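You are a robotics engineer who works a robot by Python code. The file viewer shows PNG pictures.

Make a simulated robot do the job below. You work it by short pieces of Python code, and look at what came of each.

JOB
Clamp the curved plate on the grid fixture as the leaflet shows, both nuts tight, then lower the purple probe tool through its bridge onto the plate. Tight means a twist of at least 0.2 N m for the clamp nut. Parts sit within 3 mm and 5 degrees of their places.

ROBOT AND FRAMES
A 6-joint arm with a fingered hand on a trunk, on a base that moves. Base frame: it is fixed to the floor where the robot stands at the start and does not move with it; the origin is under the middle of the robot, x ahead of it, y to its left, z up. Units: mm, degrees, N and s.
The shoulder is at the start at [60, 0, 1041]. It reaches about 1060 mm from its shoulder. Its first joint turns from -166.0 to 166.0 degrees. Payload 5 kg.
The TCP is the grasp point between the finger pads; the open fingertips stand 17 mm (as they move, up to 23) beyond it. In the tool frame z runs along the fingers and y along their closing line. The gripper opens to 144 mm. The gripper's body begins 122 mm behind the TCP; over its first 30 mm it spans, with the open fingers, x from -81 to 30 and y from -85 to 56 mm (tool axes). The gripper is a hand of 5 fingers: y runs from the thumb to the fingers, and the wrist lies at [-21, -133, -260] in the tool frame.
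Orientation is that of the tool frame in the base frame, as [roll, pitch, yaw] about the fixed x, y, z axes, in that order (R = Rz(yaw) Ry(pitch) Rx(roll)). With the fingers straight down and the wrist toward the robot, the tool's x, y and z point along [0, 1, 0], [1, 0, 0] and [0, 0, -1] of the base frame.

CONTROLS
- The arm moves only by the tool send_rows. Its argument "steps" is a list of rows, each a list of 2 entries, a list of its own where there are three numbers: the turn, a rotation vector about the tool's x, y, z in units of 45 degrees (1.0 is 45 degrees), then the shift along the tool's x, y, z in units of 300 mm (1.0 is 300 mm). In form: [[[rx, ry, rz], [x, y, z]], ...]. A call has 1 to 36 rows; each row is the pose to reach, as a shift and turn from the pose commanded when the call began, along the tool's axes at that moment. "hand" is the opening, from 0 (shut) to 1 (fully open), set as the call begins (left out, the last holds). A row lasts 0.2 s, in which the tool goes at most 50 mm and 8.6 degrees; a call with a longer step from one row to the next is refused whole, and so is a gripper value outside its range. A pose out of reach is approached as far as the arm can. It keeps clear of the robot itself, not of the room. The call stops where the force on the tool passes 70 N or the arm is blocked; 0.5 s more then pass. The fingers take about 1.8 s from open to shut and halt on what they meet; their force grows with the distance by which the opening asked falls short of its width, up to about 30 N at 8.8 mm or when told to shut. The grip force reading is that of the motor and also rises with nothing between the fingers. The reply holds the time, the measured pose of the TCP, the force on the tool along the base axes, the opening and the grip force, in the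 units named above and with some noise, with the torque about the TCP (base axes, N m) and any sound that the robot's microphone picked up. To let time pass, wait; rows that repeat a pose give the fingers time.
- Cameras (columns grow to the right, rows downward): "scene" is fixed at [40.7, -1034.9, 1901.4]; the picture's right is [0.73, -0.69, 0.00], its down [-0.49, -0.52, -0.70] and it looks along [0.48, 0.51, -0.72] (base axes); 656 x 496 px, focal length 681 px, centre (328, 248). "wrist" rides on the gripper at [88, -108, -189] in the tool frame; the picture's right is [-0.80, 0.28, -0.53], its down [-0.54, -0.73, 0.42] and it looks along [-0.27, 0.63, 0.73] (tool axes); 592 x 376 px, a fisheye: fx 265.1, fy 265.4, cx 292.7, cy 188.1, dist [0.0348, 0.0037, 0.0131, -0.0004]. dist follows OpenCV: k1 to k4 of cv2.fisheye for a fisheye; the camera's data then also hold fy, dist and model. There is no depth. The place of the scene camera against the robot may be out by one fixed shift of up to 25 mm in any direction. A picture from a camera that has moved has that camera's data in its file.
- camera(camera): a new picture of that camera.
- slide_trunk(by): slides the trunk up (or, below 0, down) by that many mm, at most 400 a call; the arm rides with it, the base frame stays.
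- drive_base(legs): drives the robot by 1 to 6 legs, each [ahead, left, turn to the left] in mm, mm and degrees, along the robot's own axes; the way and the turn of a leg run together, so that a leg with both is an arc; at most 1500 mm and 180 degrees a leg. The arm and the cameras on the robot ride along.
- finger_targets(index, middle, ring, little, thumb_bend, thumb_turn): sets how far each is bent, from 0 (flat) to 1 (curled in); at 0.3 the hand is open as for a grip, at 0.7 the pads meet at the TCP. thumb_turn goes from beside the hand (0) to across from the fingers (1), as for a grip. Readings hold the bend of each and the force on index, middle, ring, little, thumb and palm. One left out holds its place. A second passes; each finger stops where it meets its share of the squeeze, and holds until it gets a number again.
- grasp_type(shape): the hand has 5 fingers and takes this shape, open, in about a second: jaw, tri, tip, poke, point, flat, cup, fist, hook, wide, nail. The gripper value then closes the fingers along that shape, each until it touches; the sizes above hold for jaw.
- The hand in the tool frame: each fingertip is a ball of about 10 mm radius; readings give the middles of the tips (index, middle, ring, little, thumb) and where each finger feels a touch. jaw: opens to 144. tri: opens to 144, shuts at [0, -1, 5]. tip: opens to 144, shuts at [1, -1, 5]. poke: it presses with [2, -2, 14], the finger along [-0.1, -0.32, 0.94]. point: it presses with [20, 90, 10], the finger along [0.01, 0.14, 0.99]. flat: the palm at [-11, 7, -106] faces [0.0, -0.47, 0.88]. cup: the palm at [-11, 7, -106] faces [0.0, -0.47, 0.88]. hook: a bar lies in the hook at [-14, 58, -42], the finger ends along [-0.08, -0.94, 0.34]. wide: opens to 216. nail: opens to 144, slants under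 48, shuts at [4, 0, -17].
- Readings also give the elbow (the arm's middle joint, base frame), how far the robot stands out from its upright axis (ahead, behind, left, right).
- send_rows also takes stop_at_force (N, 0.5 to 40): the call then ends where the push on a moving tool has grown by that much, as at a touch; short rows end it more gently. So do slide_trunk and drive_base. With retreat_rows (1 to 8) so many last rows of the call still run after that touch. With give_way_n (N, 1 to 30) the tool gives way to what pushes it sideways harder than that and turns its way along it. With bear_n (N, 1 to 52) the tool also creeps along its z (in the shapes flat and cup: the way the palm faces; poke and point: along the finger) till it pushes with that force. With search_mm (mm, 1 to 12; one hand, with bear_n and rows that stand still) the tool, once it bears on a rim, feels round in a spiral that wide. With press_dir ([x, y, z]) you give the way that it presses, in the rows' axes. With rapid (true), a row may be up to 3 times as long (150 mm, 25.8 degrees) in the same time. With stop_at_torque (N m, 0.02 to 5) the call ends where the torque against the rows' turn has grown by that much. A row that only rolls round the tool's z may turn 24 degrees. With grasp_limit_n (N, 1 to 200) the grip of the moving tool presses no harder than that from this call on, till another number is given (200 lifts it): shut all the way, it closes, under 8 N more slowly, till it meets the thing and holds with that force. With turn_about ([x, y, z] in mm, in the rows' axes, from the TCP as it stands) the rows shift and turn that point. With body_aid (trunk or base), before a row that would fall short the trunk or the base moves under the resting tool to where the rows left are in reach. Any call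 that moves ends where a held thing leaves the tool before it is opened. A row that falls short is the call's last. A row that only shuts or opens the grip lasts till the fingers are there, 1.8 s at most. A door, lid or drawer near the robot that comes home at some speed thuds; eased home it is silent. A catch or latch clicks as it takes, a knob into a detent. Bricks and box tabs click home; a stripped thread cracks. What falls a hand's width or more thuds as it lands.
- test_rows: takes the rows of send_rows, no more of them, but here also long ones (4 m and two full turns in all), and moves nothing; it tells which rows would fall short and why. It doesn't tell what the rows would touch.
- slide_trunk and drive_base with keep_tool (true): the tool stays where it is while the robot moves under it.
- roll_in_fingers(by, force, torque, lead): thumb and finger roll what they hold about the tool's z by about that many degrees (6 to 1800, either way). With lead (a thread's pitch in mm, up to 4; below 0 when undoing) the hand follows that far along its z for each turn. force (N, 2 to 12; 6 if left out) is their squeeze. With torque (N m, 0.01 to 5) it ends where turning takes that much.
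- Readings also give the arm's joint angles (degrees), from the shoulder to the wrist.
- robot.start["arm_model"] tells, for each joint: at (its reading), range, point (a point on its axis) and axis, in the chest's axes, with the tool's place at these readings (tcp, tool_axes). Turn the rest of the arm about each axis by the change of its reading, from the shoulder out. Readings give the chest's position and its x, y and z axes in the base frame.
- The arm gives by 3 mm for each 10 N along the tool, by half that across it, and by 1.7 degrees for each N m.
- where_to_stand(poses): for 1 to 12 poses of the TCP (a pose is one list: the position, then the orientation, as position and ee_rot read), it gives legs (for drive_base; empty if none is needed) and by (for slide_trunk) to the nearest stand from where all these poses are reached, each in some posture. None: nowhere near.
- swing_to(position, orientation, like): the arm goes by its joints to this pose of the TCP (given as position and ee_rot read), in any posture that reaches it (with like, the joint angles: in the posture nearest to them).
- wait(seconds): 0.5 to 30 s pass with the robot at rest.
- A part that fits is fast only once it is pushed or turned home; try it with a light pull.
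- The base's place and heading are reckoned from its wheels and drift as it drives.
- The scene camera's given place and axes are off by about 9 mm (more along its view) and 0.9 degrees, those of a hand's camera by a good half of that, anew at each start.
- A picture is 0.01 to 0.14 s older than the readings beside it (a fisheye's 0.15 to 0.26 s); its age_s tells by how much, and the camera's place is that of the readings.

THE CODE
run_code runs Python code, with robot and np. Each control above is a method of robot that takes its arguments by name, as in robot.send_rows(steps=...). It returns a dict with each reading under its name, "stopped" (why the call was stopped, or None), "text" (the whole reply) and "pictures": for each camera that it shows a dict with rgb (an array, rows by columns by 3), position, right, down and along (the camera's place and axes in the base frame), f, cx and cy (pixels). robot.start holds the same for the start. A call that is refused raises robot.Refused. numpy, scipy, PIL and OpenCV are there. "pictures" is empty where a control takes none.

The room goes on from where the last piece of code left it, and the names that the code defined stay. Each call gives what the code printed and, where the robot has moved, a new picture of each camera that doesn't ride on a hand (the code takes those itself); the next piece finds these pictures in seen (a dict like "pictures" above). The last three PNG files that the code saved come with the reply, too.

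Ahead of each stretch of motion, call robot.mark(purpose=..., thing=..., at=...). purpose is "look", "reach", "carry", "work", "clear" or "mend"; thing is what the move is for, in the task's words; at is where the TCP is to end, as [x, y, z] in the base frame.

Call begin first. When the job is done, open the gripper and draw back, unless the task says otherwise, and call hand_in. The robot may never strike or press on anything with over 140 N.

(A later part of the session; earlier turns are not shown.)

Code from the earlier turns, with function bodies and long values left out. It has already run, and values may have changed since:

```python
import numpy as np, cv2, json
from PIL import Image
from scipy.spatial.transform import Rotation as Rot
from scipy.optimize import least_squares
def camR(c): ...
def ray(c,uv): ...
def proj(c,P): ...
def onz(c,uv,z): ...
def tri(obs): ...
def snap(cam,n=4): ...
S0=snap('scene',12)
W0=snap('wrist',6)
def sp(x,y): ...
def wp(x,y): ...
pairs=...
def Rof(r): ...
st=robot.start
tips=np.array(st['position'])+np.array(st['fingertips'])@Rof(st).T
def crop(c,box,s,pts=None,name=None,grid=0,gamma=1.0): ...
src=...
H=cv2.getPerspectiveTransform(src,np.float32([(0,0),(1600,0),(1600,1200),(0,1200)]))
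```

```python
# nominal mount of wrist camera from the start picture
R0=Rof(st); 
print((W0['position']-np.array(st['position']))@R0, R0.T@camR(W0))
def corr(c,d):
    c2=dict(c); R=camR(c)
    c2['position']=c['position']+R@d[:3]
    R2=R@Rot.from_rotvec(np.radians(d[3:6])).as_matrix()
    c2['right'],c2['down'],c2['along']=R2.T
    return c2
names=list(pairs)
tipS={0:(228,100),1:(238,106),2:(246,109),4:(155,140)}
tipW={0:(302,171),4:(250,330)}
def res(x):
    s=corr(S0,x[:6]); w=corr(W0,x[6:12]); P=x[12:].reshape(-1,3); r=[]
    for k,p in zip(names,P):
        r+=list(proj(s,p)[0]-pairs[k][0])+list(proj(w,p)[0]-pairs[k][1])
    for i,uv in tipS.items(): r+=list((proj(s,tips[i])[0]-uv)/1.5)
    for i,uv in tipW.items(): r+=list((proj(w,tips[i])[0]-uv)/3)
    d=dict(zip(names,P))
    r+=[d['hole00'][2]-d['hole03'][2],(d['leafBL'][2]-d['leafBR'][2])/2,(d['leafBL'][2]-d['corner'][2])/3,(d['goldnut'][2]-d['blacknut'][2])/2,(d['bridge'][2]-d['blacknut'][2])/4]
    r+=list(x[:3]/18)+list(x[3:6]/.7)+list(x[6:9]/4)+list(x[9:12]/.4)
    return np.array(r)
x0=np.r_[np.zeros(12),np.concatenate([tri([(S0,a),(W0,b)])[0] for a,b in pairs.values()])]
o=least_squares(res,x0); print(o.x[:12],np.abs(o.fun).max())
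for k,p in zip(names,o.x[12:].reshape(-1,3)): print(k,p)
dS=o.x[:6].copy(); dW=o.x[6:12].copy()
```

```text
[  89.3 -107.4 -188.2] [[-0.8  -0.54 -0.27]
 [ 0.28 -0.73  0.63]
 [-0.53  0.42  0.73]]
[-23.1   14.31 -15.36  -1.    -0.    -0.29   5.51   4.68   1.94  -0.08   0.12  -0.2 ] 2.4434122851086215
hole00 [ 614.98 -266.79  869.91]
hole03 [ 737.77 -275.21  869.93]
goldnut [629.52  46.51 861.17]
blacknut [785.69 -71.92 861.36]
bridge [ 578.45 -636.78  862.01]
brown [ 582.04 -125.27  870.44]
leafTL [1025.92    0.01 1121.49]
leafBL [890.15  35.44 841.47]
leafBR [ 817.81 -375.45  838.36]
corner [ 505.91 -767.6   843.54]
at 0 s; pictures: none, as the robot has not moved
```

```python
LOG=[]
CMD={'p':np.array([514.1,-158.0,1185.6]),'R':Rot.from_euler('xyz',[180,0,90],degrees=True).as_matrix()}
def Ryaw(yaw,tilt=(0,0)):
    # fingers down, tool x at azimuth yaw; tilt: extra turn about tool x, y (deg)
    return Rot.from_euler('xyz',[180,0,yaw],degrees=True).as_matrix()@Rot.from_rotvec(np.radians([tilt[0],tilt[1],0])).as_matrix()
def row(p,R):
    return [list(np.degrees(Rot.from_matrix(CMD['R'].T@R).as_rotvec())/45), list(CMD['R'].T@(np.array(p,float)-CMD['p'])/300)]
def brief(r):
    print({k:r.get(k) for k in ['stopped','time_s','position','ee_rot','contact_force','ft_torque','gripper_width','gripper_force','finger forces','joint angles']})
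robot.mark(purpose='look',thing='leaflet and rack',at=[800,-190,1020])
r=robot.grasp_type(shape='tip'); print(r['text']); LAST=r
for p,y in [([800,-190,1020],60),([650,-100,890],0),([650,-100,890],90),([680,-370,890],0),([680,-370,890],90),([680,-370,890],-30),([680,-370,890],150),([900,50,860],60),([900,-700,860],60)]:
    print(p,y,robot.test_rows(steps=[row(p,Ryaw(y))])['text'])
W1=snap('wrist'); S1=snap('scene')
tips=np.array(r['position'])+np.array(r['fingertips'])@Rof(r).T
crop(corr(S1,dS),(100,20,290,170),6,proj(corr(S1,dS),tips),'a.png',10,0.7)
crop(W1,(0,0,592,376),3,proj(corr(W1,dW),tips),'w.png',20,0.8);
```

```text
time_s: 0.9
position: [515.0, -158.5, 1186.0]
ee_rot: [180.0, 0.1, 89.9]
contact_force: [-0.4, 0.9, -0.6]
ft_torque: [-0.03, 0.0, 0.02]
gripper_width: 140.1
gripper_force: 0.0
shape: tip
bend: [0.32, 0.9, 0.94, 0.93, 0.31, 0.97]
finger forces: [0.0, 0.0, 0.0, 0.0, 0.0, 0.0]
fingertips: [[0.7, 76.4, 5.3], [-12.8, -5.2, -59.8], [-35.9, -10.0, -76.0], [-52.1, -13.8, -80.6], [0.3, -82.9, 3.0]]
joint angles: [29.1, -13.0, 0.0, 101.1, 0.2, 70.5, -53.5]
elbow: [26.1, 17.4, 1391.1]
trunk travel left (down, up): [-450.0, 140.0]
robot x, y, heading: [1.0, -2.3, 0.3]
stands out: [604.0, 319.0, 319.0, 319.0]
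chest position: [-0.3, 0.1, 1039.4]
chest axes: [[1.0, 0.0, -0.0003], [0.0, 1.0, -0.0001], [0.0003, 0.0001, 1.0]]
[800, -190, 1020] 60 every row is in reach
fingertips at the last pose, as now bent (base frame): [[866.0, -228.0, 1015.0], [790.0, -199.0, 1081.0], [774.0, -216.0, 1097.0], [763.0, -228.0, 1101.0], [729.0, -148.0, 1018.0]]
[650, -100, 890] 0 every row is in reach
fingertips at the last pose, as now bent (base frame): [[650.0, -176.0, 885.0], [637.0, -95.0, 951.0], [614.0, -90.0, 967.0], [598.0, -87.0, 971.0], [650.0, -17.0, 888.0]]
[650, -100, 890] 90 every row is in reach
fingertips at the last pose, as now bent (base frame): [[726.0, -100.0, 885.0], [645.0, -113.0, 951.0], [640.0, -136.0, 967.0], [637.0, -152.0, 971.0], [567.0, -100.0, 888.0]]
[680, -370, 890] 0 every row is in reach
fingertips at the last pose, as now bent (base frame): [[680.0, -446.0, 885.0], [667.0, -365.0, 951.0], [644.0, -360.0, 967.0], [628.0, -357.0, 971.0], [680.0, -287.0, 888.0]]
[680, -370, 890] 90 every row is in reach
fingertips at the last pose, as now bent (base frame): [[756.0, -370.0, 885.0], [675.0, -383.0, 951.0], [670.0, -406.0, 967.0], [667.0, -422.0, 971.0], [597.0, -370.0, 888.0]]
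[680, -370, 890] -30 every row is in reach
fingertips at the last pose, as now bent (base frame): [[642.0, -436.0, 885.0], [672.0, -359.0, 951.0], [654.0, -343.0, 967.0], [642.0, -333.0, 971.0], [722.0, -298.0, 888.0]]
[680, -370, 890] 150 every row is in reach
fingertips at the last pose, as now bent (base frame): [[718.0, -304.0, 885.0], [689.0, -381.0, 951.0], [707.0, -397.0, 967.0], [719.0, -407.0, 971.0], [639.0, -442.0, 888.0]]
[900, 50, 860] 60 every row is in reach
fingertips at the last pose, as now bent (base frame): [[966.0, 12.0, 855.0], [890.0, 41.0, 921.0], [874.0, 24.0, 937.0], [863.0, 12.0, 941.0], [829.0, 92.0, 858.0]]
[900, -700, 860] 60 would fall short: row 1 (row 1: the arm is stretched; short by 270.0 mm and 11.0 degrees; no clear posture reaches the last pose from here; it does with the base 212.0 mm ahead and -212.0 to the left; with body_aid the robot looks for a place from which the rows are in reach)
fingertips at the last pose, as now bent (base frame): [[966.0, -738.0, 855.0], [890.0, -709.0, 921.0], [874.0, -726.0, 937.0], [863.0, -738.0, 941.0], [829.0, -658.0, 858.0]]
at 1 s; pictures: scene, a.png, w.png
```

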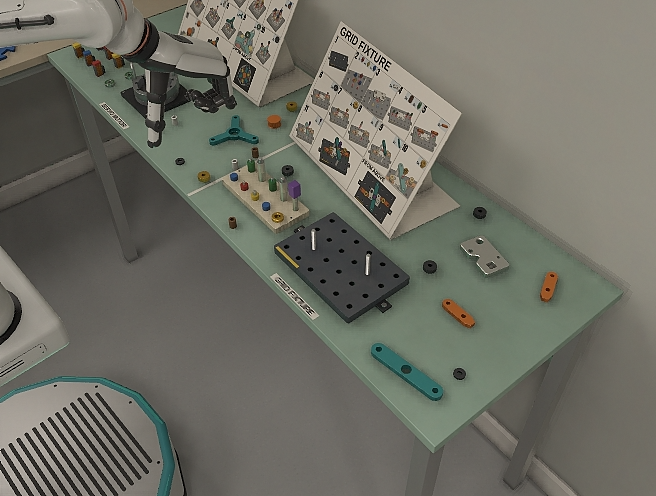

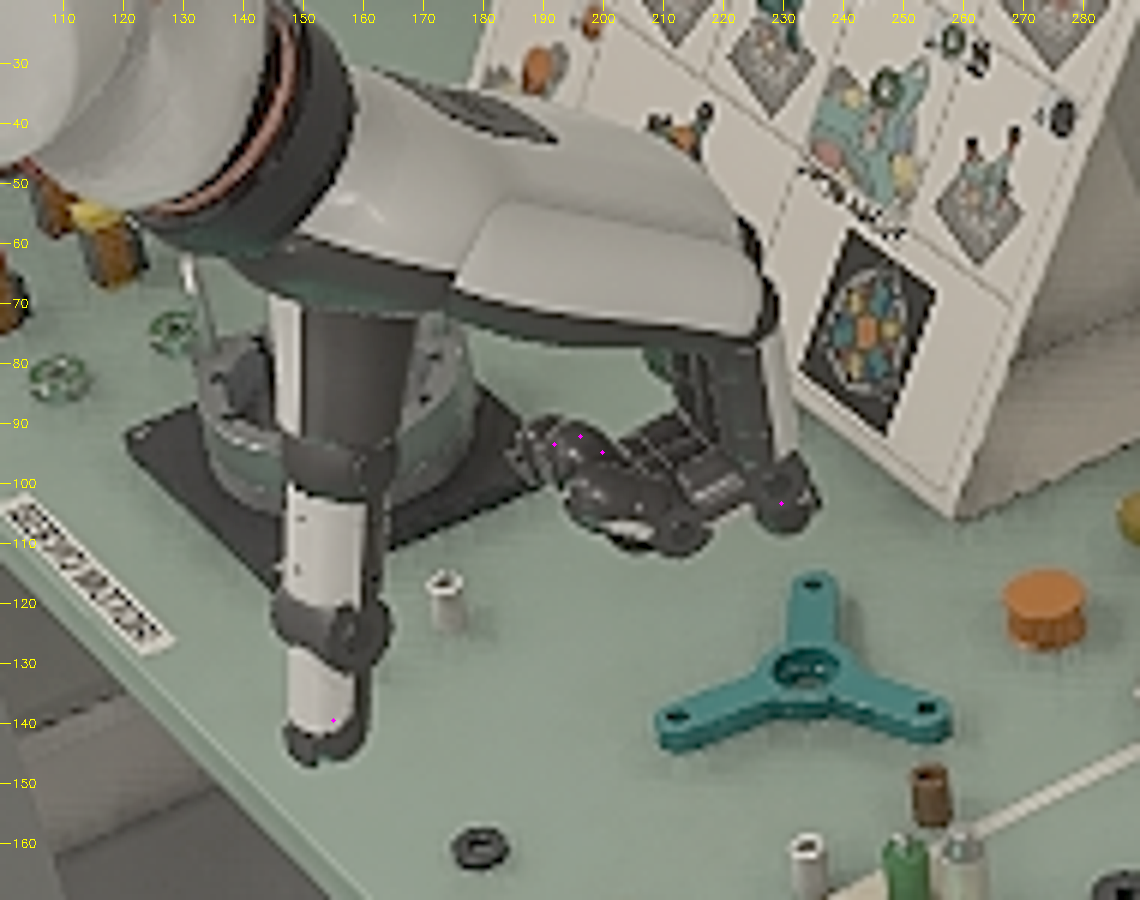

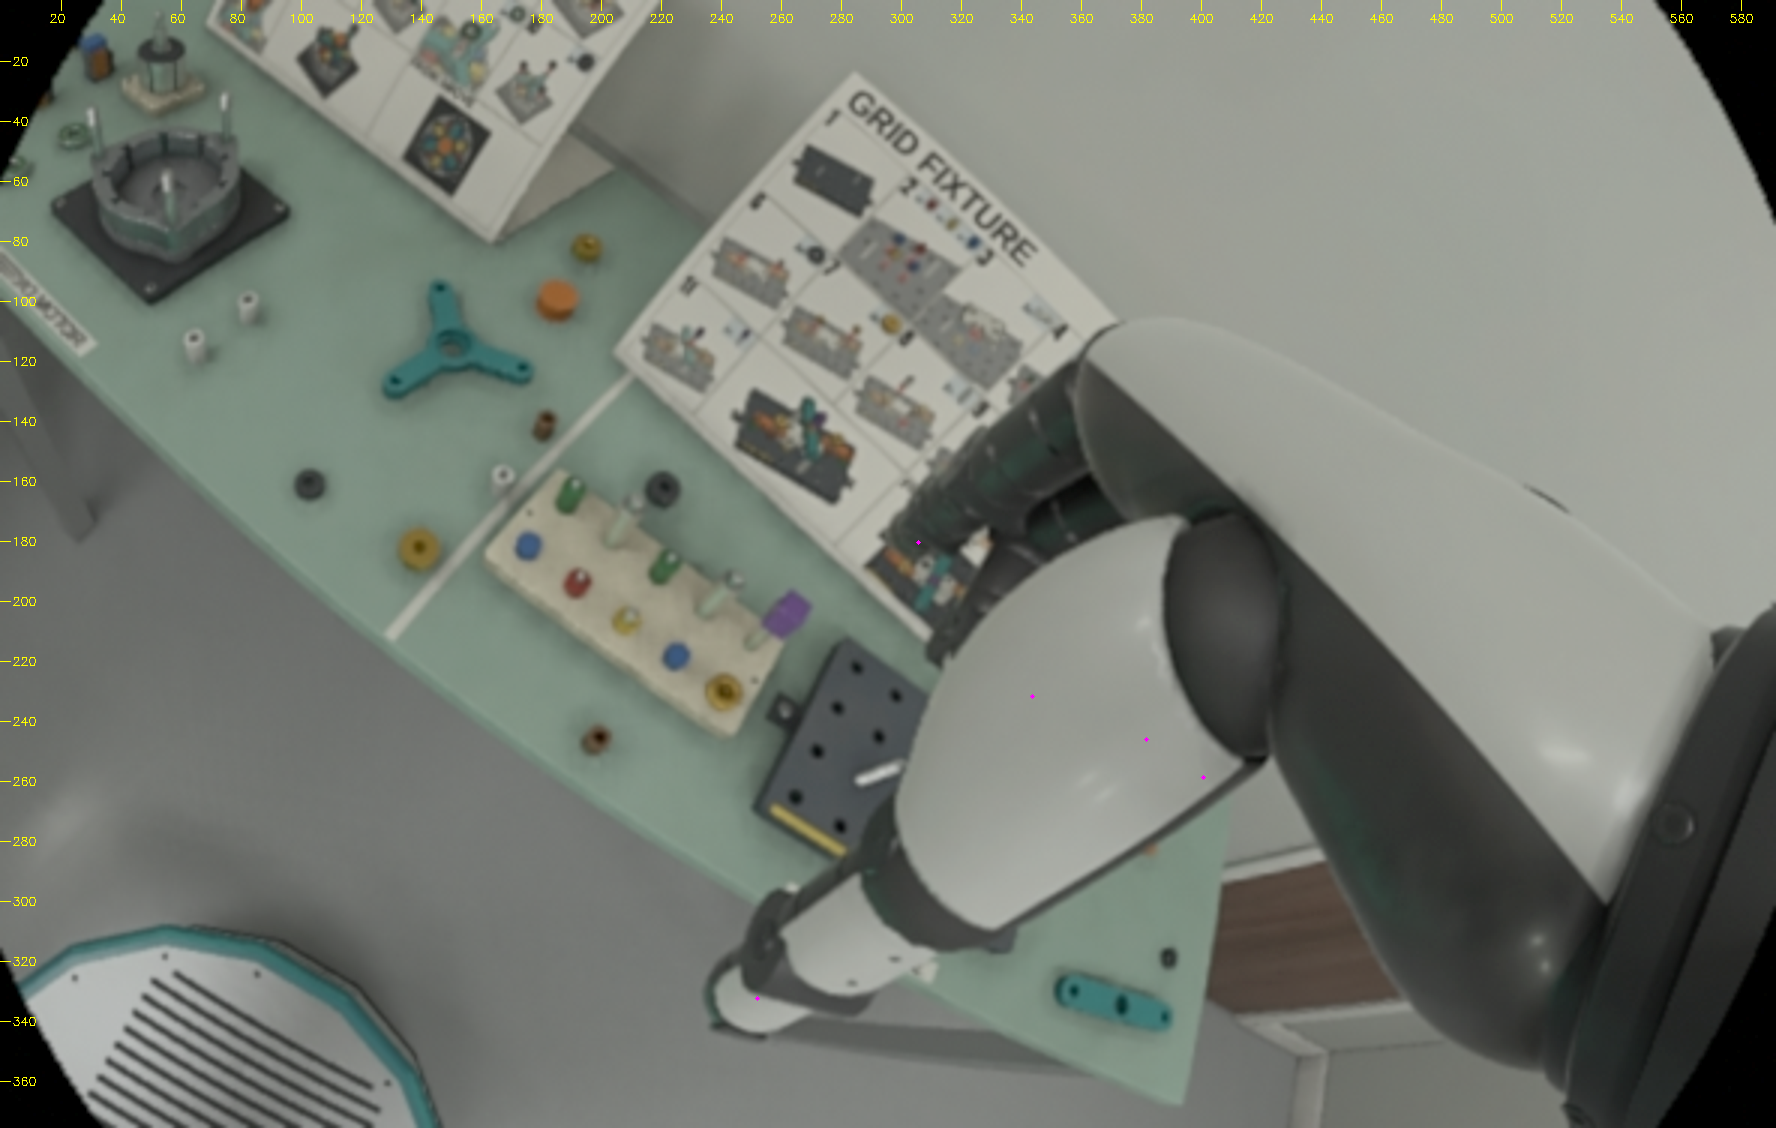

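```python
Sc=corr(S0,dS)
def sp2(x,y): return (150+x/8-.5,90+y/8-.5)
items={'plate':(sp(1220,575),852),'plate_bighole':(sp(1198,522),852),'plate_sq':(sp(1246,620),852),'strapA_heel':(sp(1072,772),853),'strapA_mid':(sp(1133,823),853),'strapB_heel':(sp(1488,662),853),'strapB_mid':(sp(1470,718),853),
'bridge1':(sp(795,956),856),'bridge2':(sp(1020,1121),856),'washerA':(sp(1118,1052),850),'washerB':(sp2(241,566),850),'goldA':(sp2(430,682),858),'goldB':(sp2(1133,118),858),'brownA':(sp2(655,1033),868),'brownB':(sp2(838,470),868),
'blue1':(sp2(672,683),878),'red':(sp2(754,755),878),'yellow':(sp2(838,835),878),'blue2':(sp2(928,917),878),'bush':(sp2(1022,1010),872),'green1':(sp2(812,645),865),'post1':(sp2(895,722),865),'green2':(sp2(984,797),865),'post2':(sp2(1070,880),865),'probe':(sp2(1166,958),865),
'h00':(sp(427,547),870),'h05':(sp(678,785),870),'h35':(sp(864,663),870),'h30':(sp(609,442),870),'tableFR':((433,449),845),'tableBR':((624,292),845),'tableFL':((48,54),845)}
P0={k:onz(Sc,uv,z)[0] for k,(uv,z) in items.items()}
for k,v in P0.items(): print(k,v)
def pose(p,yaw): return [float(p[0]),float(p[1]),float(p[2]),180,0,yaw]
for k,ys in [('plate',[30,60,90,120]),('strapB_mid',[0,30,60,90,120]),('washerA',[30,60,90]),('goldB',[60,90,120]),('bridge2',[0,30,90,170])]:
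    for y in ys: print(k,y,robot.test_rows(steps=[row(P0[k]+[0,0,10],Ryaw(y))])['text'].split('\n')[0][:230])
```

```text
plate [ 917.78 -553.    852.  ]
plate_bighole [ 940.06 -520.95  852.  ]
plate_sq [ 902.26 -581.91  852.  ]
strapA_heel [ 758.14 -585.77  853.  ]
strapA_mid [ 755.41 -626.3   853.  ]
strapB_heel [ 968.64 -684.39  853.  ]
strapB_mid [ 930.55 -699.57  853.  ]
bridge1 [ 578.31 -569.78  856.  ]
bridge2 [ 587.57 -698.42  856.  ]
washerA [ 650.62 -703.3   850.  ]
washerB [626.11 138.82 850.  ]
goldA [631.33  48.41 858.  ]
goldB [966.99 121.21 858.  ]
brownA [ 583.86 -121.76  868.  ]
brownB [773.22  33.7  868.  ]
blue1 [669.85 -19.89 878.  ]
red [667.7  -60.32 878.  ]
yellow [ 663.93 -102.63  878.  ]
blue2 [ 660.96 -145.44  878.  ]
bush [ 659.89 -186.05  872.  ]
green1 [718.58 -21.45 865.  ]
post1 [714.66 -64.38 865.  ]
green2 [ 712.64 -106.59  865.  ]
post2 [ 707.92 -149.57  865.  ]
probe [ 706.67 -191.63  865.  ]
h00 [ 615.81 -266.85  870.  ]
h05 [ 601.1  -468.63  870.  ]
h35 [ 723.61 -476.75  870.  ]
h30 [ 738.77 -274.81  870.  ]
tableFR [ 505.29 -767.57  845.  ]
tableBR [1044.31 -807.4   845.  ]
tableFL [626.81 803.22 845.  ]
plate 30 would fall short: row 1 (row 1: the arm is stretched; short by 161.0 mm and 15.0 degrees; no clear posture reaches the last pose from here; it does with the base 141.0 mm ahead and -141.0 to the left; with body_aid the robot looks
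plate 60 would fall short: row 1 (row 1: the arm is stretched; short by 171.0 mm and 7.0 degrees; no clear posture reaches the last pose from here; it does with the base 141.0 mm ahead and -141.0 to the left; with body_aid the robot looks 
plate 90 would fall short: row 1 (row 1: the arm is stretched; short by 208.0 mm and 0.0 degrees; no clear posture reaches the last pose from here; it does with the base 212.0 mm ahead and -212.0 to the left; with body_aid the robot looks 
plate 120 would fall short: row 1 (row 1: the arm is stretched; short by 256.0 mm and 12.0 degrees; no clear posture reaches the last pose from here; it does with the base 212.0 mm ahead and -212.0 to the left; with body_aid the robot looks
strapB_mid 0 would fall short: row 1 (row 1: the arm is stretched; short by 283.0 mm and 33.0 degrees; no clear posture reaches the last pose from here; it does with the base 450.0 mm ahead and 0.0 to the left; with body_aid the robot looks fo
strapB_mid 30 would fall short: row 1 (row 1: the arm is stretched; short by 277.0 mm and 22.0 degrees; no clear posture reaches the last pose from here; it does with the base 212.0 mm ahead and -212.0 to the left; with body_aid the robot looks
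strapB_mid 60 would fall short: row 1 (row 1: the arm is stretched; short by 297.0 mm and 11.0 degrees; no clear posture reaches the last pose from here; it does with the base 212.0 mm ahead and -212.0 to the left; with body_aid the robot looks
strapB_mid 90 would fall short: row 1 (row 1: the arm is stretched; short by 332.0 mm and 0.0 degrees; no clear posture reaches the last pose from here; it does with the base 318.0 mm ahead and -318.0 to the left; with body_aid the robot looks 
strapB_mid 120 would fall short: row 1 (row 1: the arm is stretched; short by 372.0 mm and 15.0 degrees; no clear posture reaches the last pose from here; it does with the base 318.0 mm ahead and -318.0 to the left; with body_aid the robot looks
washerA 30 would fall short: row 1 (row 1: the arm is stretched; short by 27.0 mm and 2.0 degrees; no clear posture reaches the last pose from here; it does with the base 0.0 mm ahead and -100.0 to the left; it does with the tool turned by [
washerA 60 would fall short: row 1 (row 1: the arm is stretched; short by 58.0 mm and 2.0 degrees; no clear posture reaches the last pose from here; it does with the base 71.0 mm ahead and -71.0 to the left; it does with the tool turned by [
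washerA 90 would fall short: row 1 (row 1: the arm is stretched; short by 126.0 mm and 0.0 degrees; no clear posture reaches the last pose from here; it does with the base 0.0 mm ahead and -200.0 to the left; with body_aid the robot looks fo
goldB 60 would fall short: row 1 (row 1: the arm is stretched; short by 45.0 mm and 2.0 degrees; no clear posture reaches the last pose from here; it does with the base 100.0 mm ahead and 0.0 to the left; it does with the tool turned by [8
goldB 90 would fall short: row 1 (row 1: the arm is stretched; short by 24.0 mm and 0.0 degrees; no clear posture reaches the last pose from here; it does with the base 100.0 mm ahead and 0.0 to the left; it does with the tool turned by [2
goldB 120 would fall short: row 1 (row 1: the arm is stretched; short by 54.0 mm and 2.0 degrees; no clear posture reaches the last pose from here; it does with the base 100.0 mm ahead and 0.0 to the left; it does with the tool turned by [1
bridge2 0 every row is in reach
bridge2 30 every row is in reach
bridge2 90 would fall short: row 1 (row 1: the arm is stretched; short by 78.0 mm and 0.0 degrees; no clear posture reaches the last pose from here; it does with the base 0.0 mm ahead and -200.0 to the left; it does with the tool turned by [
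bridge2 170 would fall short: row 1 (row 1: the arm is stretched; short by 244.0 mm and 31.0 degrees; no clear posture reaches the last pose from here; it does with the base 212.0 mm ahead and -212.0 to the left; with body_aid the robot looks
at 1 s; pictures: scene
```

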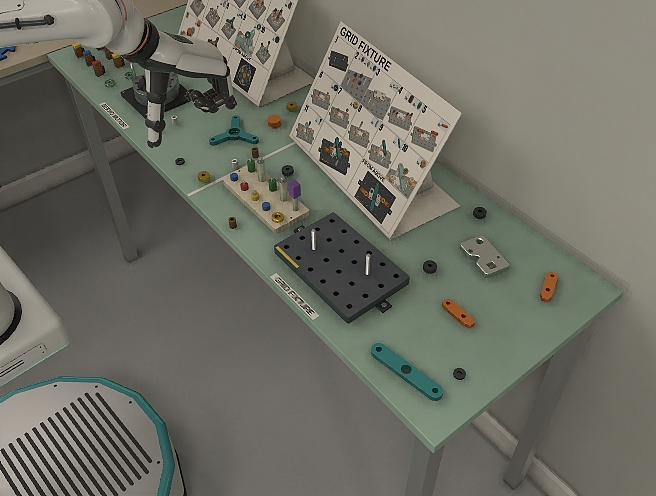

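```python
AM=st['arm_model']; JI=[0,1,3,4,5,6]
AP=np.array(AM['point']); AA=np.array(AM['axis']); AT=np.array(AM['at']); RG=np.array(AM['range'])[JI]
TA=np.array(AM['tool_axes']).T; TP=np.array(AM['tcp'])
def rodr(a,t):
    K=np.array([[0,-a[2],a[1]],[a[2],0,-a[0]],[-a[1],a[0],0]]); return np.eye(3)+np.sin(t)*K+(1-np.cos(t))*K@K
def fk(q,full=False):
    R=np.eye(3); t=np.zeros(3); pts=[];axs=[]
    for j,qq in zip(JI,q):
        a=AA[j]/np.linalg.norm(AA[j]); pts.append(R@AP[j]+t); axs.append(R@a)
        Rj=rodr(a,np.radians(qq-AT[j])); tj=AP[j]-Rj@AP[j]
        t=R@tj+t; R=R@Rj
    if full: return R@TP+t,R@TA,np.array(pts),np.array(axs)
    return R@TP+t,R@TA
def ik(p,R,q0,it=60):
    q=np.array(q0,float)
    for i in range(it):
        pp,RR,pts,axs=fk(q,True)
        e=np.r_[p-pp,300*Rot.from_matrix(R@RR.T).as_rotvec()]
        if np.linalg.norm(e)<.05: break
        J=np.vstack([np.cross(axs,pp-pts).T,300*axs.T])
        dq=np.degrees(np.linalg.solve(J.T@J+25*np.eye(6),J.T@e)); m=np.abs(dq).max()
        q=np.clip(q+dq*min(1,12/m),RG[:,0],RG[:,1])
    return q,np.linalg.norm(e)
q0=AT[JI]
def feas(b,p,yaw,h=1039.4,hd=0):
    Rb=Rot.from_euler('z',hd,degrees=True).as_matrix()
    pp=Rb.T@(np.array(p,float)-[b[0],b[1],h]); R=Rb.T@Ryaw(yaw)
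    az=np.degrees(np.arctan2(pp[1],pp[0]-60))
    # continuation in yaw from the natural one
    q=q0.copy(); q[0]=10-az
    for y in np.linspace(az+hd+100,yaw,5): q,e=ik(pp,Rb.T@Ryaw(y),q,25)
    return q,e
for b,h in [((200,-280),1039),((200,-280),940),((200,-280),1130),((250,-280),1039)]:
    print('base',b,h)
    for k,p in [('fix',[670,-370,890]),('rack',[665,-80,885]),('brownA',[584,-122,865]),('plate',[918,-553,860]),('strapB',[945,-693,860]),('goldB',[967,121,860]),('washB',[626,139,860]),('bridge',[583,-634,860])]:
        s=''
        for y in range(-60,211,30):
            q,e=feas(b,p,y,h); s+=' %4d:%s'%(y,('%4.0f/%4.0f'%(q[2],q[4]) if e<1 else '    -    '))
        print('%7s'%k,s)
```

```text
base (200, -280) 1039
    fix   -60: 105/ 106  -30: 116/  91    0: 128/  73   30: 139/  49   60: 145/  22   90: 143/  21  120: 135/  47  150: 123/  70  180: 111/  89  210:    -    
   rack   -60:  91/ 118  -30:  97/ 111    0: 107/  97   30: 120/  78   60: 132/  55   90: 139/  28  120: 140/  14  150: 133/  39  180: 121/  63  210: 109/  84
 brownA   -60: 111/ 105  -30: 115/ 100    0: 124/  90   30: 135/  75   60: 147/  55   90:    -      120:    -      150:    -      180: 137/  62  210: 126/  79
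  plate   -60:    -      -30:  50/ 106    0:  74/  72   30:  89/  43   60:  93/  22   90:  87/  34  120:  72/  62  150:  46/  96  180:    -      210:    -    
 strapB   -60:    -      -30:    -        0:  50/  74   30:  67/  44   60:  70/  32   90:  58/  51  120:  14/  93  150:    -      180:    -      210:    -    
  goldB   -60:    -      -30:    -        0:    -       30:    -       60:  43/  77   90:  63/  46  120:  66/  34  150:  53/  53  180:    -      210:    -    
  washB   -60:  62/ 130  -30:  64/ 131    0:  75/ 117   30:  89/  96   60: 104/  72   90: 117/  47  120: 124/  19  150: 122/  17  180: 113/  43  210:  99/  69
 bridge   -60: 108/  86  -30: 122/  65    0: 133/  40   30: 137/  12   60: 134/  21   90: 124/  48  120: 111/  71  150:  99/  91  180:    -      210:    -    
base (200, -280) 940
    fix   -60:  99/ 124  -30: 110/ 107    0: 122/  87   30: 132/  63   60: 137/  39   90: 136/  38  120: 128/  60  150: 116/  83  180: 105/ 103  210:    -    
   rack   -60:  84/ 137  -30:  90/ 129    0: 101/ 112   30: 113/  92   60: 125/  68   90: 132/  42  120: 133/  32  150: 126/  51  180: 115/  75  210: 103/  98
 brownA   -60: 105/ 124  -30: 110/ 119    0: 119/ 107   30: 129/  91   60: 140/  70   90: 147/  45  120:    -      150: 141/  54  180: 131/  76  210: 120/  94
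  plate   -60:    -      -30:  41/ 120    0:  68/  83   30:  83/  53   60:  88/  35   90:  82/  45  120:  66/  73  150:  36/ 109  180:    -      210:    -    
 strapB   -60:    -      -30:    -        0:  41/  86   30:  61/  55   60:  64/  45   90:  50/  63  120:    -      150:    -      180:    -      210:    -    
  goldB   -60:    -      -30:    -        0:    -       30:    -       60:  32/  91   90:  56/  58  120:  59/  47  150:  45/  65  180:    -      210:    -    
  washB   -60:  55/ 152  -30:  57/ 154    0:  69/ 134   30:  84/ 109   60:  99/  84   90: 112/  57  120: 118/  32  150: 117/  30  180: 108/  54  210:  94/  80
 bridge   -60: 103/ 100  -30: 116/  78    0: 127/  52   30: 131/  28   60: 128/  34   90: 119/  59  120: 106/  83  150:  94/ 105  180:    -      210:    -    
base (200, -280) 1130
    fix   -60:    -      -30:    -        0: 131/ -61   30:    -       60:    -       90: 147/  16  120: 138/  39  150: 126/  59  180: 114/  77  210:    -    
   rack   -60:    -      -30:    -        0:    -       30: 122/ -67   60: 134/ -46   90:    -      120: 143/   9  150: 136/  32  180: 124/  54  210: 111/  73
 brownA   -60:    -      -30:    -        0:    -       30:    -       60:    -       90:    -      120:    -      150:    -      180: 139/  51  210: 127/  67
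  plate   -60:    -      -30:  52/  97    0:  76/  65   30:  90/  36   60:  94/  12   90:  89/  26  120:  74/  55  150:  48/  87  180:    -      210:    -    
 strapB   -60:    -      -30:    -        0:  52/  66   30:  69/  36   60:  71/  23   90:  60/  43  120:  22/  83  150:    -      180:    -      210:    -    
  goldB   -60:    -      -30:    -        0:    -       30:    -       60:  46/  70   90:  65/  38  120:  67/  25  150:  55/  45  180:    -      210:    -    
  washB   -60:    -      -30:    -        0:    -       30:    -       60: 106/ -64   90: 118/ -40  120:    -      150: 124/  12  180: 114/  37  210: 101/  61
 bridge   -60:    -      -30:    -        0:    -       30:    -       60: 136/  19   90: 126/  41  120: 113/  62  150: 100/  81  180:    -      210:    -    
base (250, -280) 1039
    fix   -60: 115/ 102  -30: 125/  89    0: 137/  72   30: 147/  50   60:    -       90:    -      120: 142/  51  150: 130/  71  180: 119/  88  210:    -    
   rack   -60: 100/ 113  -30: 105/ 108    0: 114/  96   30: 126/  80   60: 137/  59   90: 146/  32  120:    -      150: 141/  37  180: 130/  61  210: 118/  81
 brownA   -60: 119/ 102  -30: 123/  99    0: 130/  90   30: 141/  78   60:    -       90:    -      120:    -      150:    -      180: 145/  61  210: 134/  77
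  plate   -60:  42/ 130  -30:  68/  96    0:  87/  67   30:  99/  39   60: 103/  18   90:  97/  32  120:  84/  60  150:  63/  90  180:  34/ 126  210:    -    
 strapB   -60:    -      -30:  40/ 102    0:  67/  66   30:  80/  38   60:  81/  27   90:  71/  48  120:  47/  80  150:    -      180:    -      210:    -    
  goldB   -60:    -      -30:    -        0:    -       30:  13/ 119   60:  60/  72   90:  76/  43  120:  79/  28  150:  69/  45  180:  46/  77  210:    -    
  washB   -60:  73/ 122  -30:  73/ 125    0:  81/ 114   30:  94/  96   60: 109/  74   90: 121/  50  120: 129/  22  150: 129/  13  180: 121/  39  210: 108/  64
 bridge   -60: 116/  82  -30: 129/  61    0: 139/  36   30: 143/   8   60: 138/  26   90: 128/  52  120: 115/  73  150: 103/  92  180:    -      210:    -
at 1 s; pictures: none, as the robot has not moved
```

```python
print(onz(Sc,[(68,342)],700),onz(Sc,[(68,342)],800))
robot.mark(purpose='reach',thing='stand in front of the grid fixture',at=[695,-448,1116])
r=robot.drive_base(legs=[[180,-290,0]]); print(r['text'])
W2=snap('wrist'); W2['r']=r
r=robot.slide_trunk(by=-70); print(r['text']); LAST=r
W3=snap('wrist'); W3['r']=r; S3=snap('scene')
crop(W2,(0,0,592,376),3,None,'a.png',20,0.8);
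crop(W3,(0,0,592,376),3,None,'w.png',20,0.8);
```

```text
[[190.   -35.46 700.  ]] [[ 174.99 -118.52  800.  ]]
time_s: 3.0
position: [692.8, -449.8, 1185.0]
ee_rot: [-179.8, -0.2, 90.2]
contact_force: [0.1, -0.6, 0.2]
ft_torque: [0.14, 0.1, 0.02]
gripper_width: 140.1
gripper_force: 0.0
shape: tip
bend: [0.32, 0.93, 0.95, 0.96, 0.32, 0.97]
finger forces: [0.0, 0.1, 0.1, 0.0, 0.0, 0.1]
fingertips: [[0.7, 76.4, 5.3], [-12.4, -4.9, -66.7], [-36.1, -9.7, -78.7], [-51.6, -11.9, -87.3], [0.3, -82.9, 3.0]]
joint angles: [29.2, -12.8, 0.0, 101.0, 0.3, 70.8, -53.8]
elbow: [201.0, -269.4, 1391.4]
trunk travel left (down, up): [-450.0, 140.0]
robot x, y, heading: [179.4, -289.3, 0.1]
stands out: [605.0, 319.0, 319.0, 319.0]
chest position: [178.1, -291.8, 1041.3]
chest axes: [[1.0, 0.0012, -0.0014], [-0.0012, 1.0, 0.0015], [0.0014, -0.0015, 1.0]]
time_s: 4.4
position: [692.4, -447.3, 1117.3]
ee_rot: [-180.0, 0.1, 90.1]
contact_force: [-0.5, -0.5, 0.5]
ft_torque: [0.01, 0.02, -0.01]
gripper_width: 140.1
gripper_force: 0.0
shape: tip
bend: [0.32, 0.93, 0.95, 0.96, 0.32, 0.97]
finger forces: [0.0, 0.0, 0.0, 0.1, 0.0, 0.1]
fingertips: [[0.7, 76.4, 5.3], [-12.4, -4.9, -66.7], [-36.1, -9.7, -78.7], [-51.6, -11.9, -87.3], [0.3, -82.9, 3.0]]
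joint angles: [29.2, -12.9, 0.0, 100.9, 0.2, 70.7, -53.7]
elbow: [203.5, -271.1, 1324.9]
trunk travel left (down, up): [-380.0, 210.0]
robot x, y, heading: [179.4, -289.3, 0.1]
stands out: [604.0, 319.0, 319.0, 319.0]
chest position: [177.0, -289.6, 971.0]
chest axes: [[1.0, 0.0012, -0.0004], [-0.0012, 1.0, 0.0], [0.0004, 0.0, 1.0]]
at 4 s; pictures: scene, a.png, w.png
```

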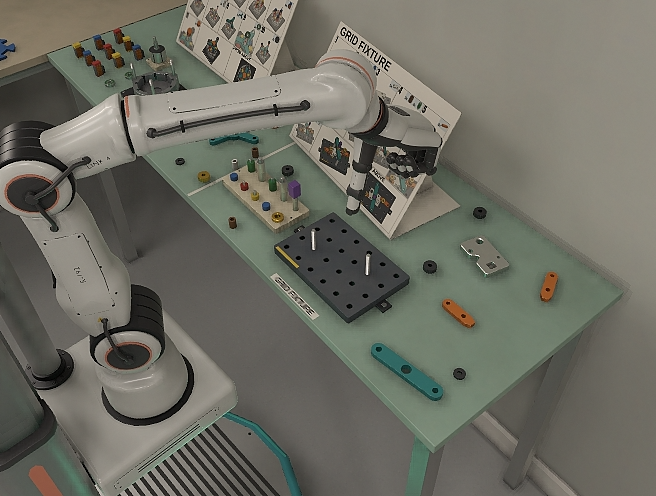

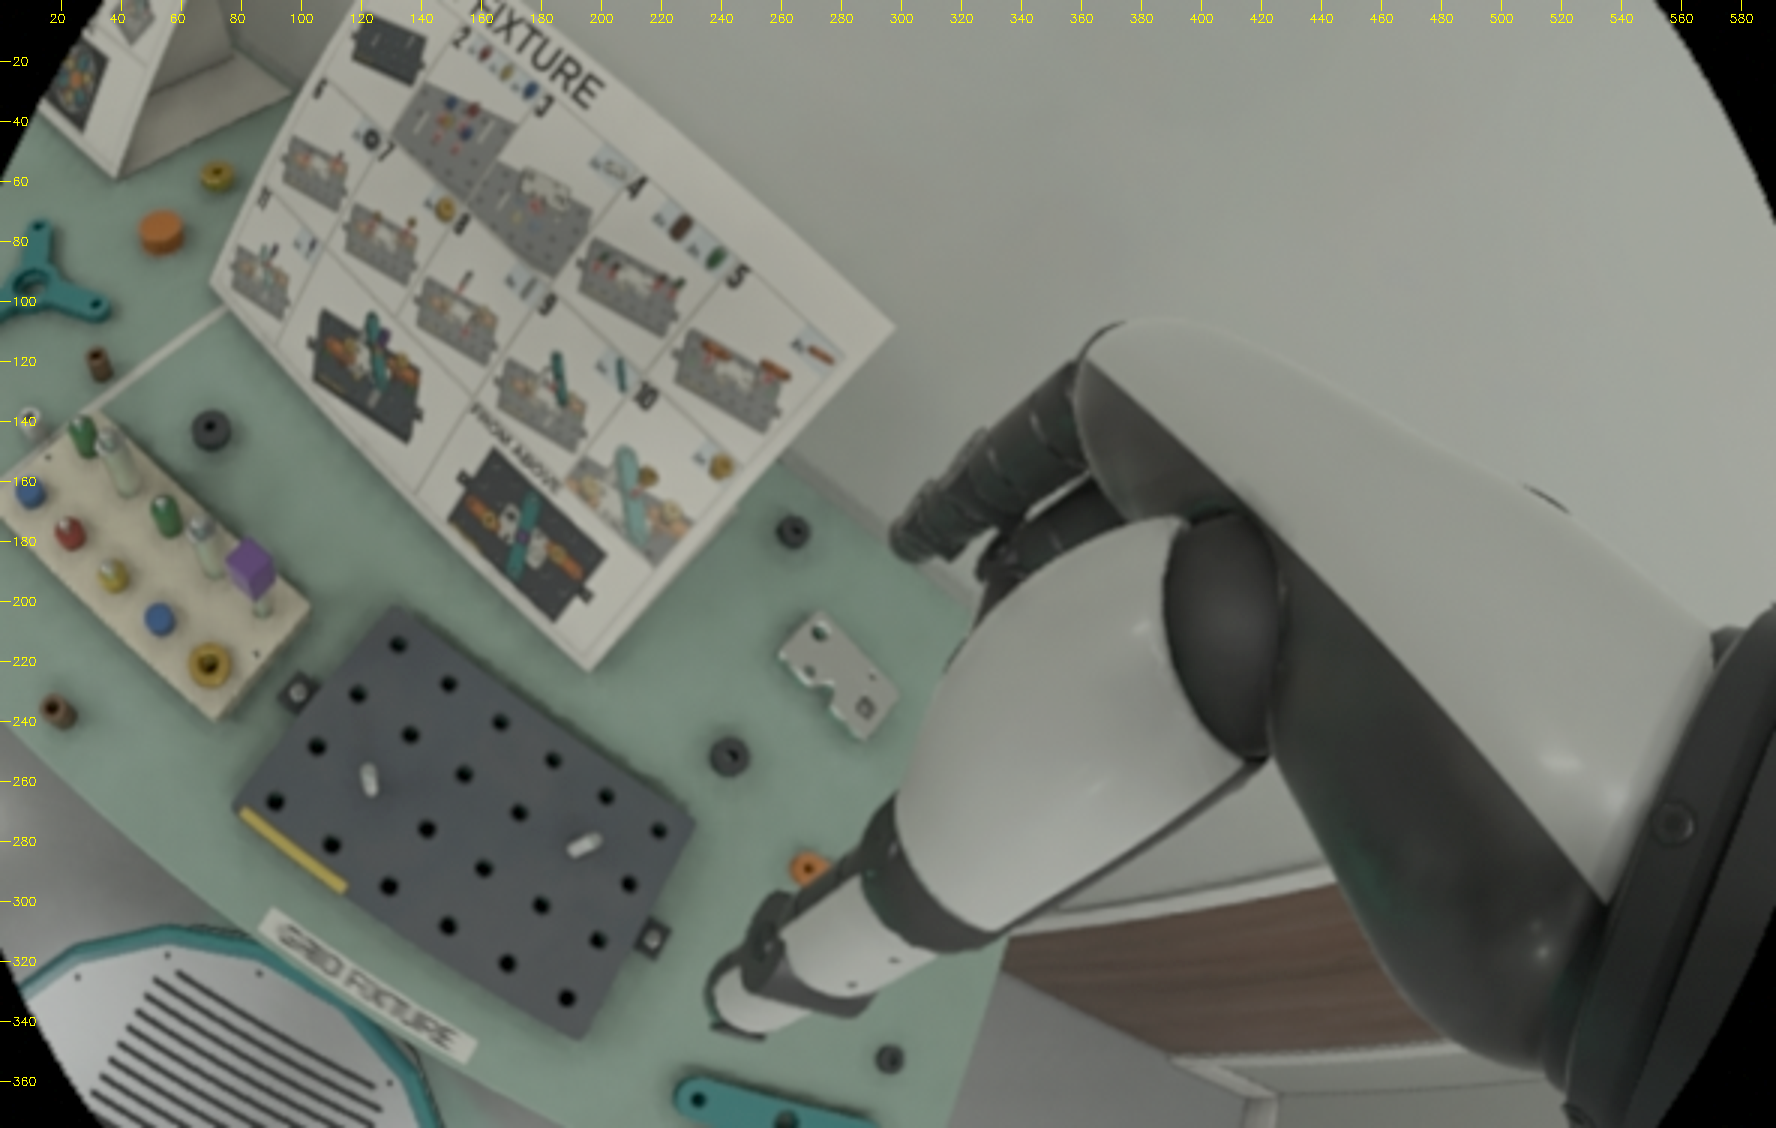

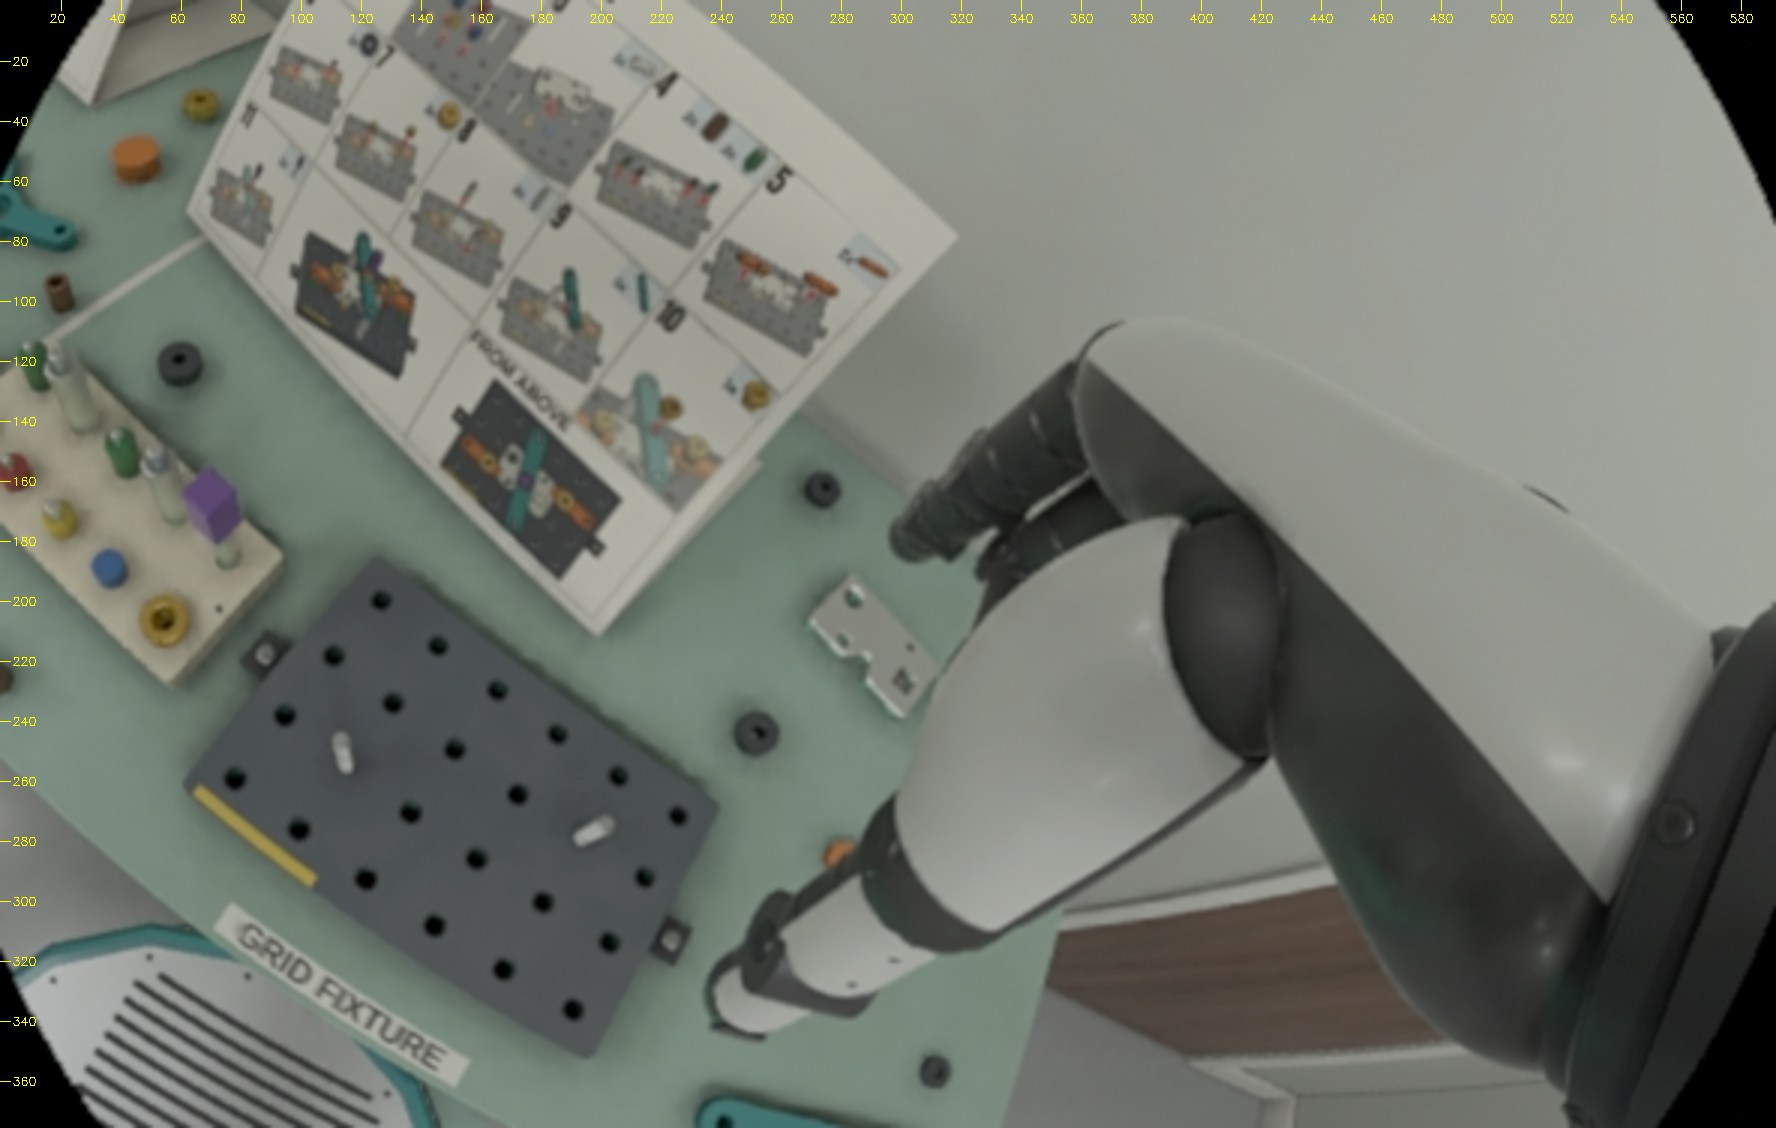

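```python
from scipy.spatial.transform import Slerp
from scipy.ndimage import gaussian_filter1d
for i in range(3):
    c=robot.camera(camera='wrist')['pictures']['wrist']; print(c['position'],np.array(c['right'])*100,np.array(c['along'])*100)
def sync(r):
    CMD['p']=np.array(r['position'],float); CMD['R']=Rof(r)
def path(wps,v=42,w=7.5,blend=20,acc=2.0):
    # wps: list of (p,R); returns poses every 0.2 s on a blended path with eased ends
    P=[CMD['p']]+[np.array(p,float) for p,R in wps]; Rs=[CMD['R']]+[R for p,R in wps]
    L=[max(np.linalg.norm(P[i+1]-P[i])/v,np.degrees(Rot.from_matrix(Rs[i].T@Rs[i+1]).magnitude())/w,1e-4) for i in range(len(wps))]
    s=np.r_[0,np.cumsum(L)]; T=s[-1]
    N=600; u=np.linspace(0,T,N)
    pp=np.array([np.interp(u,s,[p[k] for p in P]) for k in range(3)]).T
    if len(wps)>1 and blend>0:
        sg=blend/v/2/(T/N); m=min(N-1,int(4*sg)+1)
        ext=np.vstack([2*pp[0]-pp[m:0:-1],pp,2*pp[-1]-pp[-2:-m-2:-1]])
        pp=gaussian_filter1d(ext,sg,axis=0,mode='nearest')[m:-m]; pp[0]=P[0]; pp[-1]=P[-1]
    sl=Slerp(s,Rot.from_matrix(np.array(Rs)))
    n=int(np.ceil(T+acc)) if T>acc else max(2,int(np.ceil(2*np.sqrt(T*acc))))
    a=min(acc,n/2); t=np.linspace(0,n,1000); vel=np.minimum(1,np.minimum(t,n-t)/a); cs=np.r_[0,np.cumsum((vel[1:]+vel[:-1])/2)]; cs*=T/cs[-1]
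    us=np.clip(np.interp(np.arange(1,n+1),t,cs),0,T)
    return [(np.array([np.interp(x,u,pp[:,k]) for k in range(3)]),sl(x).as_matrix()) for x in us]
def send(poses,quiet=False,resync=False,**kw):
    global LAST
    r=robot.send_rows(steps=[row(p,R) for p,R in poses],**kw); LAST=r; LOG.append({k:v for k,v in r.items() if k!='pictures'})
    if r['stopped'] or resync: sync(r)
    else: CMD['p'],CMD['R']=np.array(poses[-1][0],float),poses[-1][1]
    if not quiet: brief(r)
    return r
def go(wps,v=42,w=7.5,blend=20,acc=2.0,**kw):
    ps=path(wps,v,w,blend,acc)
    assert len(ps)<=36,len(ps)
    return send(ps,**kw)
def look(n=4):
    c=snap('wrist',n); c['r']={k:v for k,v in LAST.items() if k!='pictures'}; return c
sync(LAST)
robot.mark(purpose='look',thing='leaflet',at=[810,-230,990])
r=go([([810,-230,990],Ryaw(75))],hand=0.28); print(r['text'])
W4=look(8)
crop(W4,(0,0,592,376),3,None,'w.png',20,0.8);
```

```text
[ 584.3 -360.1 1304.7] [ 28.68 -79.58  53.34] [ 62.66 -26.54 -73.28]
[ 584.3 -360.1 1304.7] [ 28.68 -79.58  53.34] [ 62.66 -26.54 -73.28]
[ 584.3 -360.1 1304.7] [ 28.68 -79.58  53.34] [ 62.66 -26.54 -73.28]
{'stopped': None, 'time_s': 7.4, 'position': [807.4, -228.4, 991.2], 'ee_rot': [-179.8, -0.3, 74.9], 'contact_force': [-0.7, 0.4, 0.4], 'ft_torque': [-0.04, -0.02, 0.01], 'gripper_width': 38.9, 'gripper_force': 0.1, 'finger forces': [0.0, 0.0, 0.0, 0.0, 0.1, 0.1], 'joint angles': [-9.5, -0.3, 0.0, 106.0, -34.3, 49.1, 23.7]}
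time_s: 7.4
position: [807.4, -228.4, 991.2]
ee_rot: [-179.8, -0.3, 74.9]
contact_force: [-0.7, 0.4, 0.4]
ft_torque: [-0.04, -0.02, 0.01]
gripper_width: 38.9
gripper_force: 0.1
shape: tip
bend: [0.59, 0.93, 0.95, 0.96, 0.59, 1.0]
finger forces: [0.0, 0.0, 0.0, 0.0, 0.1, 0.1]
fingertips: [[0.4, 29.0, 5.4], [-12.5, -5.9, -66.5], [-35.3, -9.7, -79.3], [-52.6, -12.3, -88.4], [0.2, -31.3, 4.7]]
joint angles: [-9.5, -0.3, 0.0, 106.0, -34.3, 49.1, 23.7]
elbow: [272.4, -282.0, 1325.8]
joints allow a turn about the tool's z of: [110.0, -130.0]
trunk travel left (down, up): [-380.0, 210.0]
robot x, y, heading: [179.4, -289.3, 0.1]
stands out: [698.0, 319.0, 319.0, 319.0]
chest position: [177.4, -289.1, 971.0]
chest axes: [[1.0, 0.0012, -0.0008], [-0.0012, 1.0, -0.0005], [0.0008, 0.0005, 1.0]]
at 7 s; pictures: scene, w.png
```

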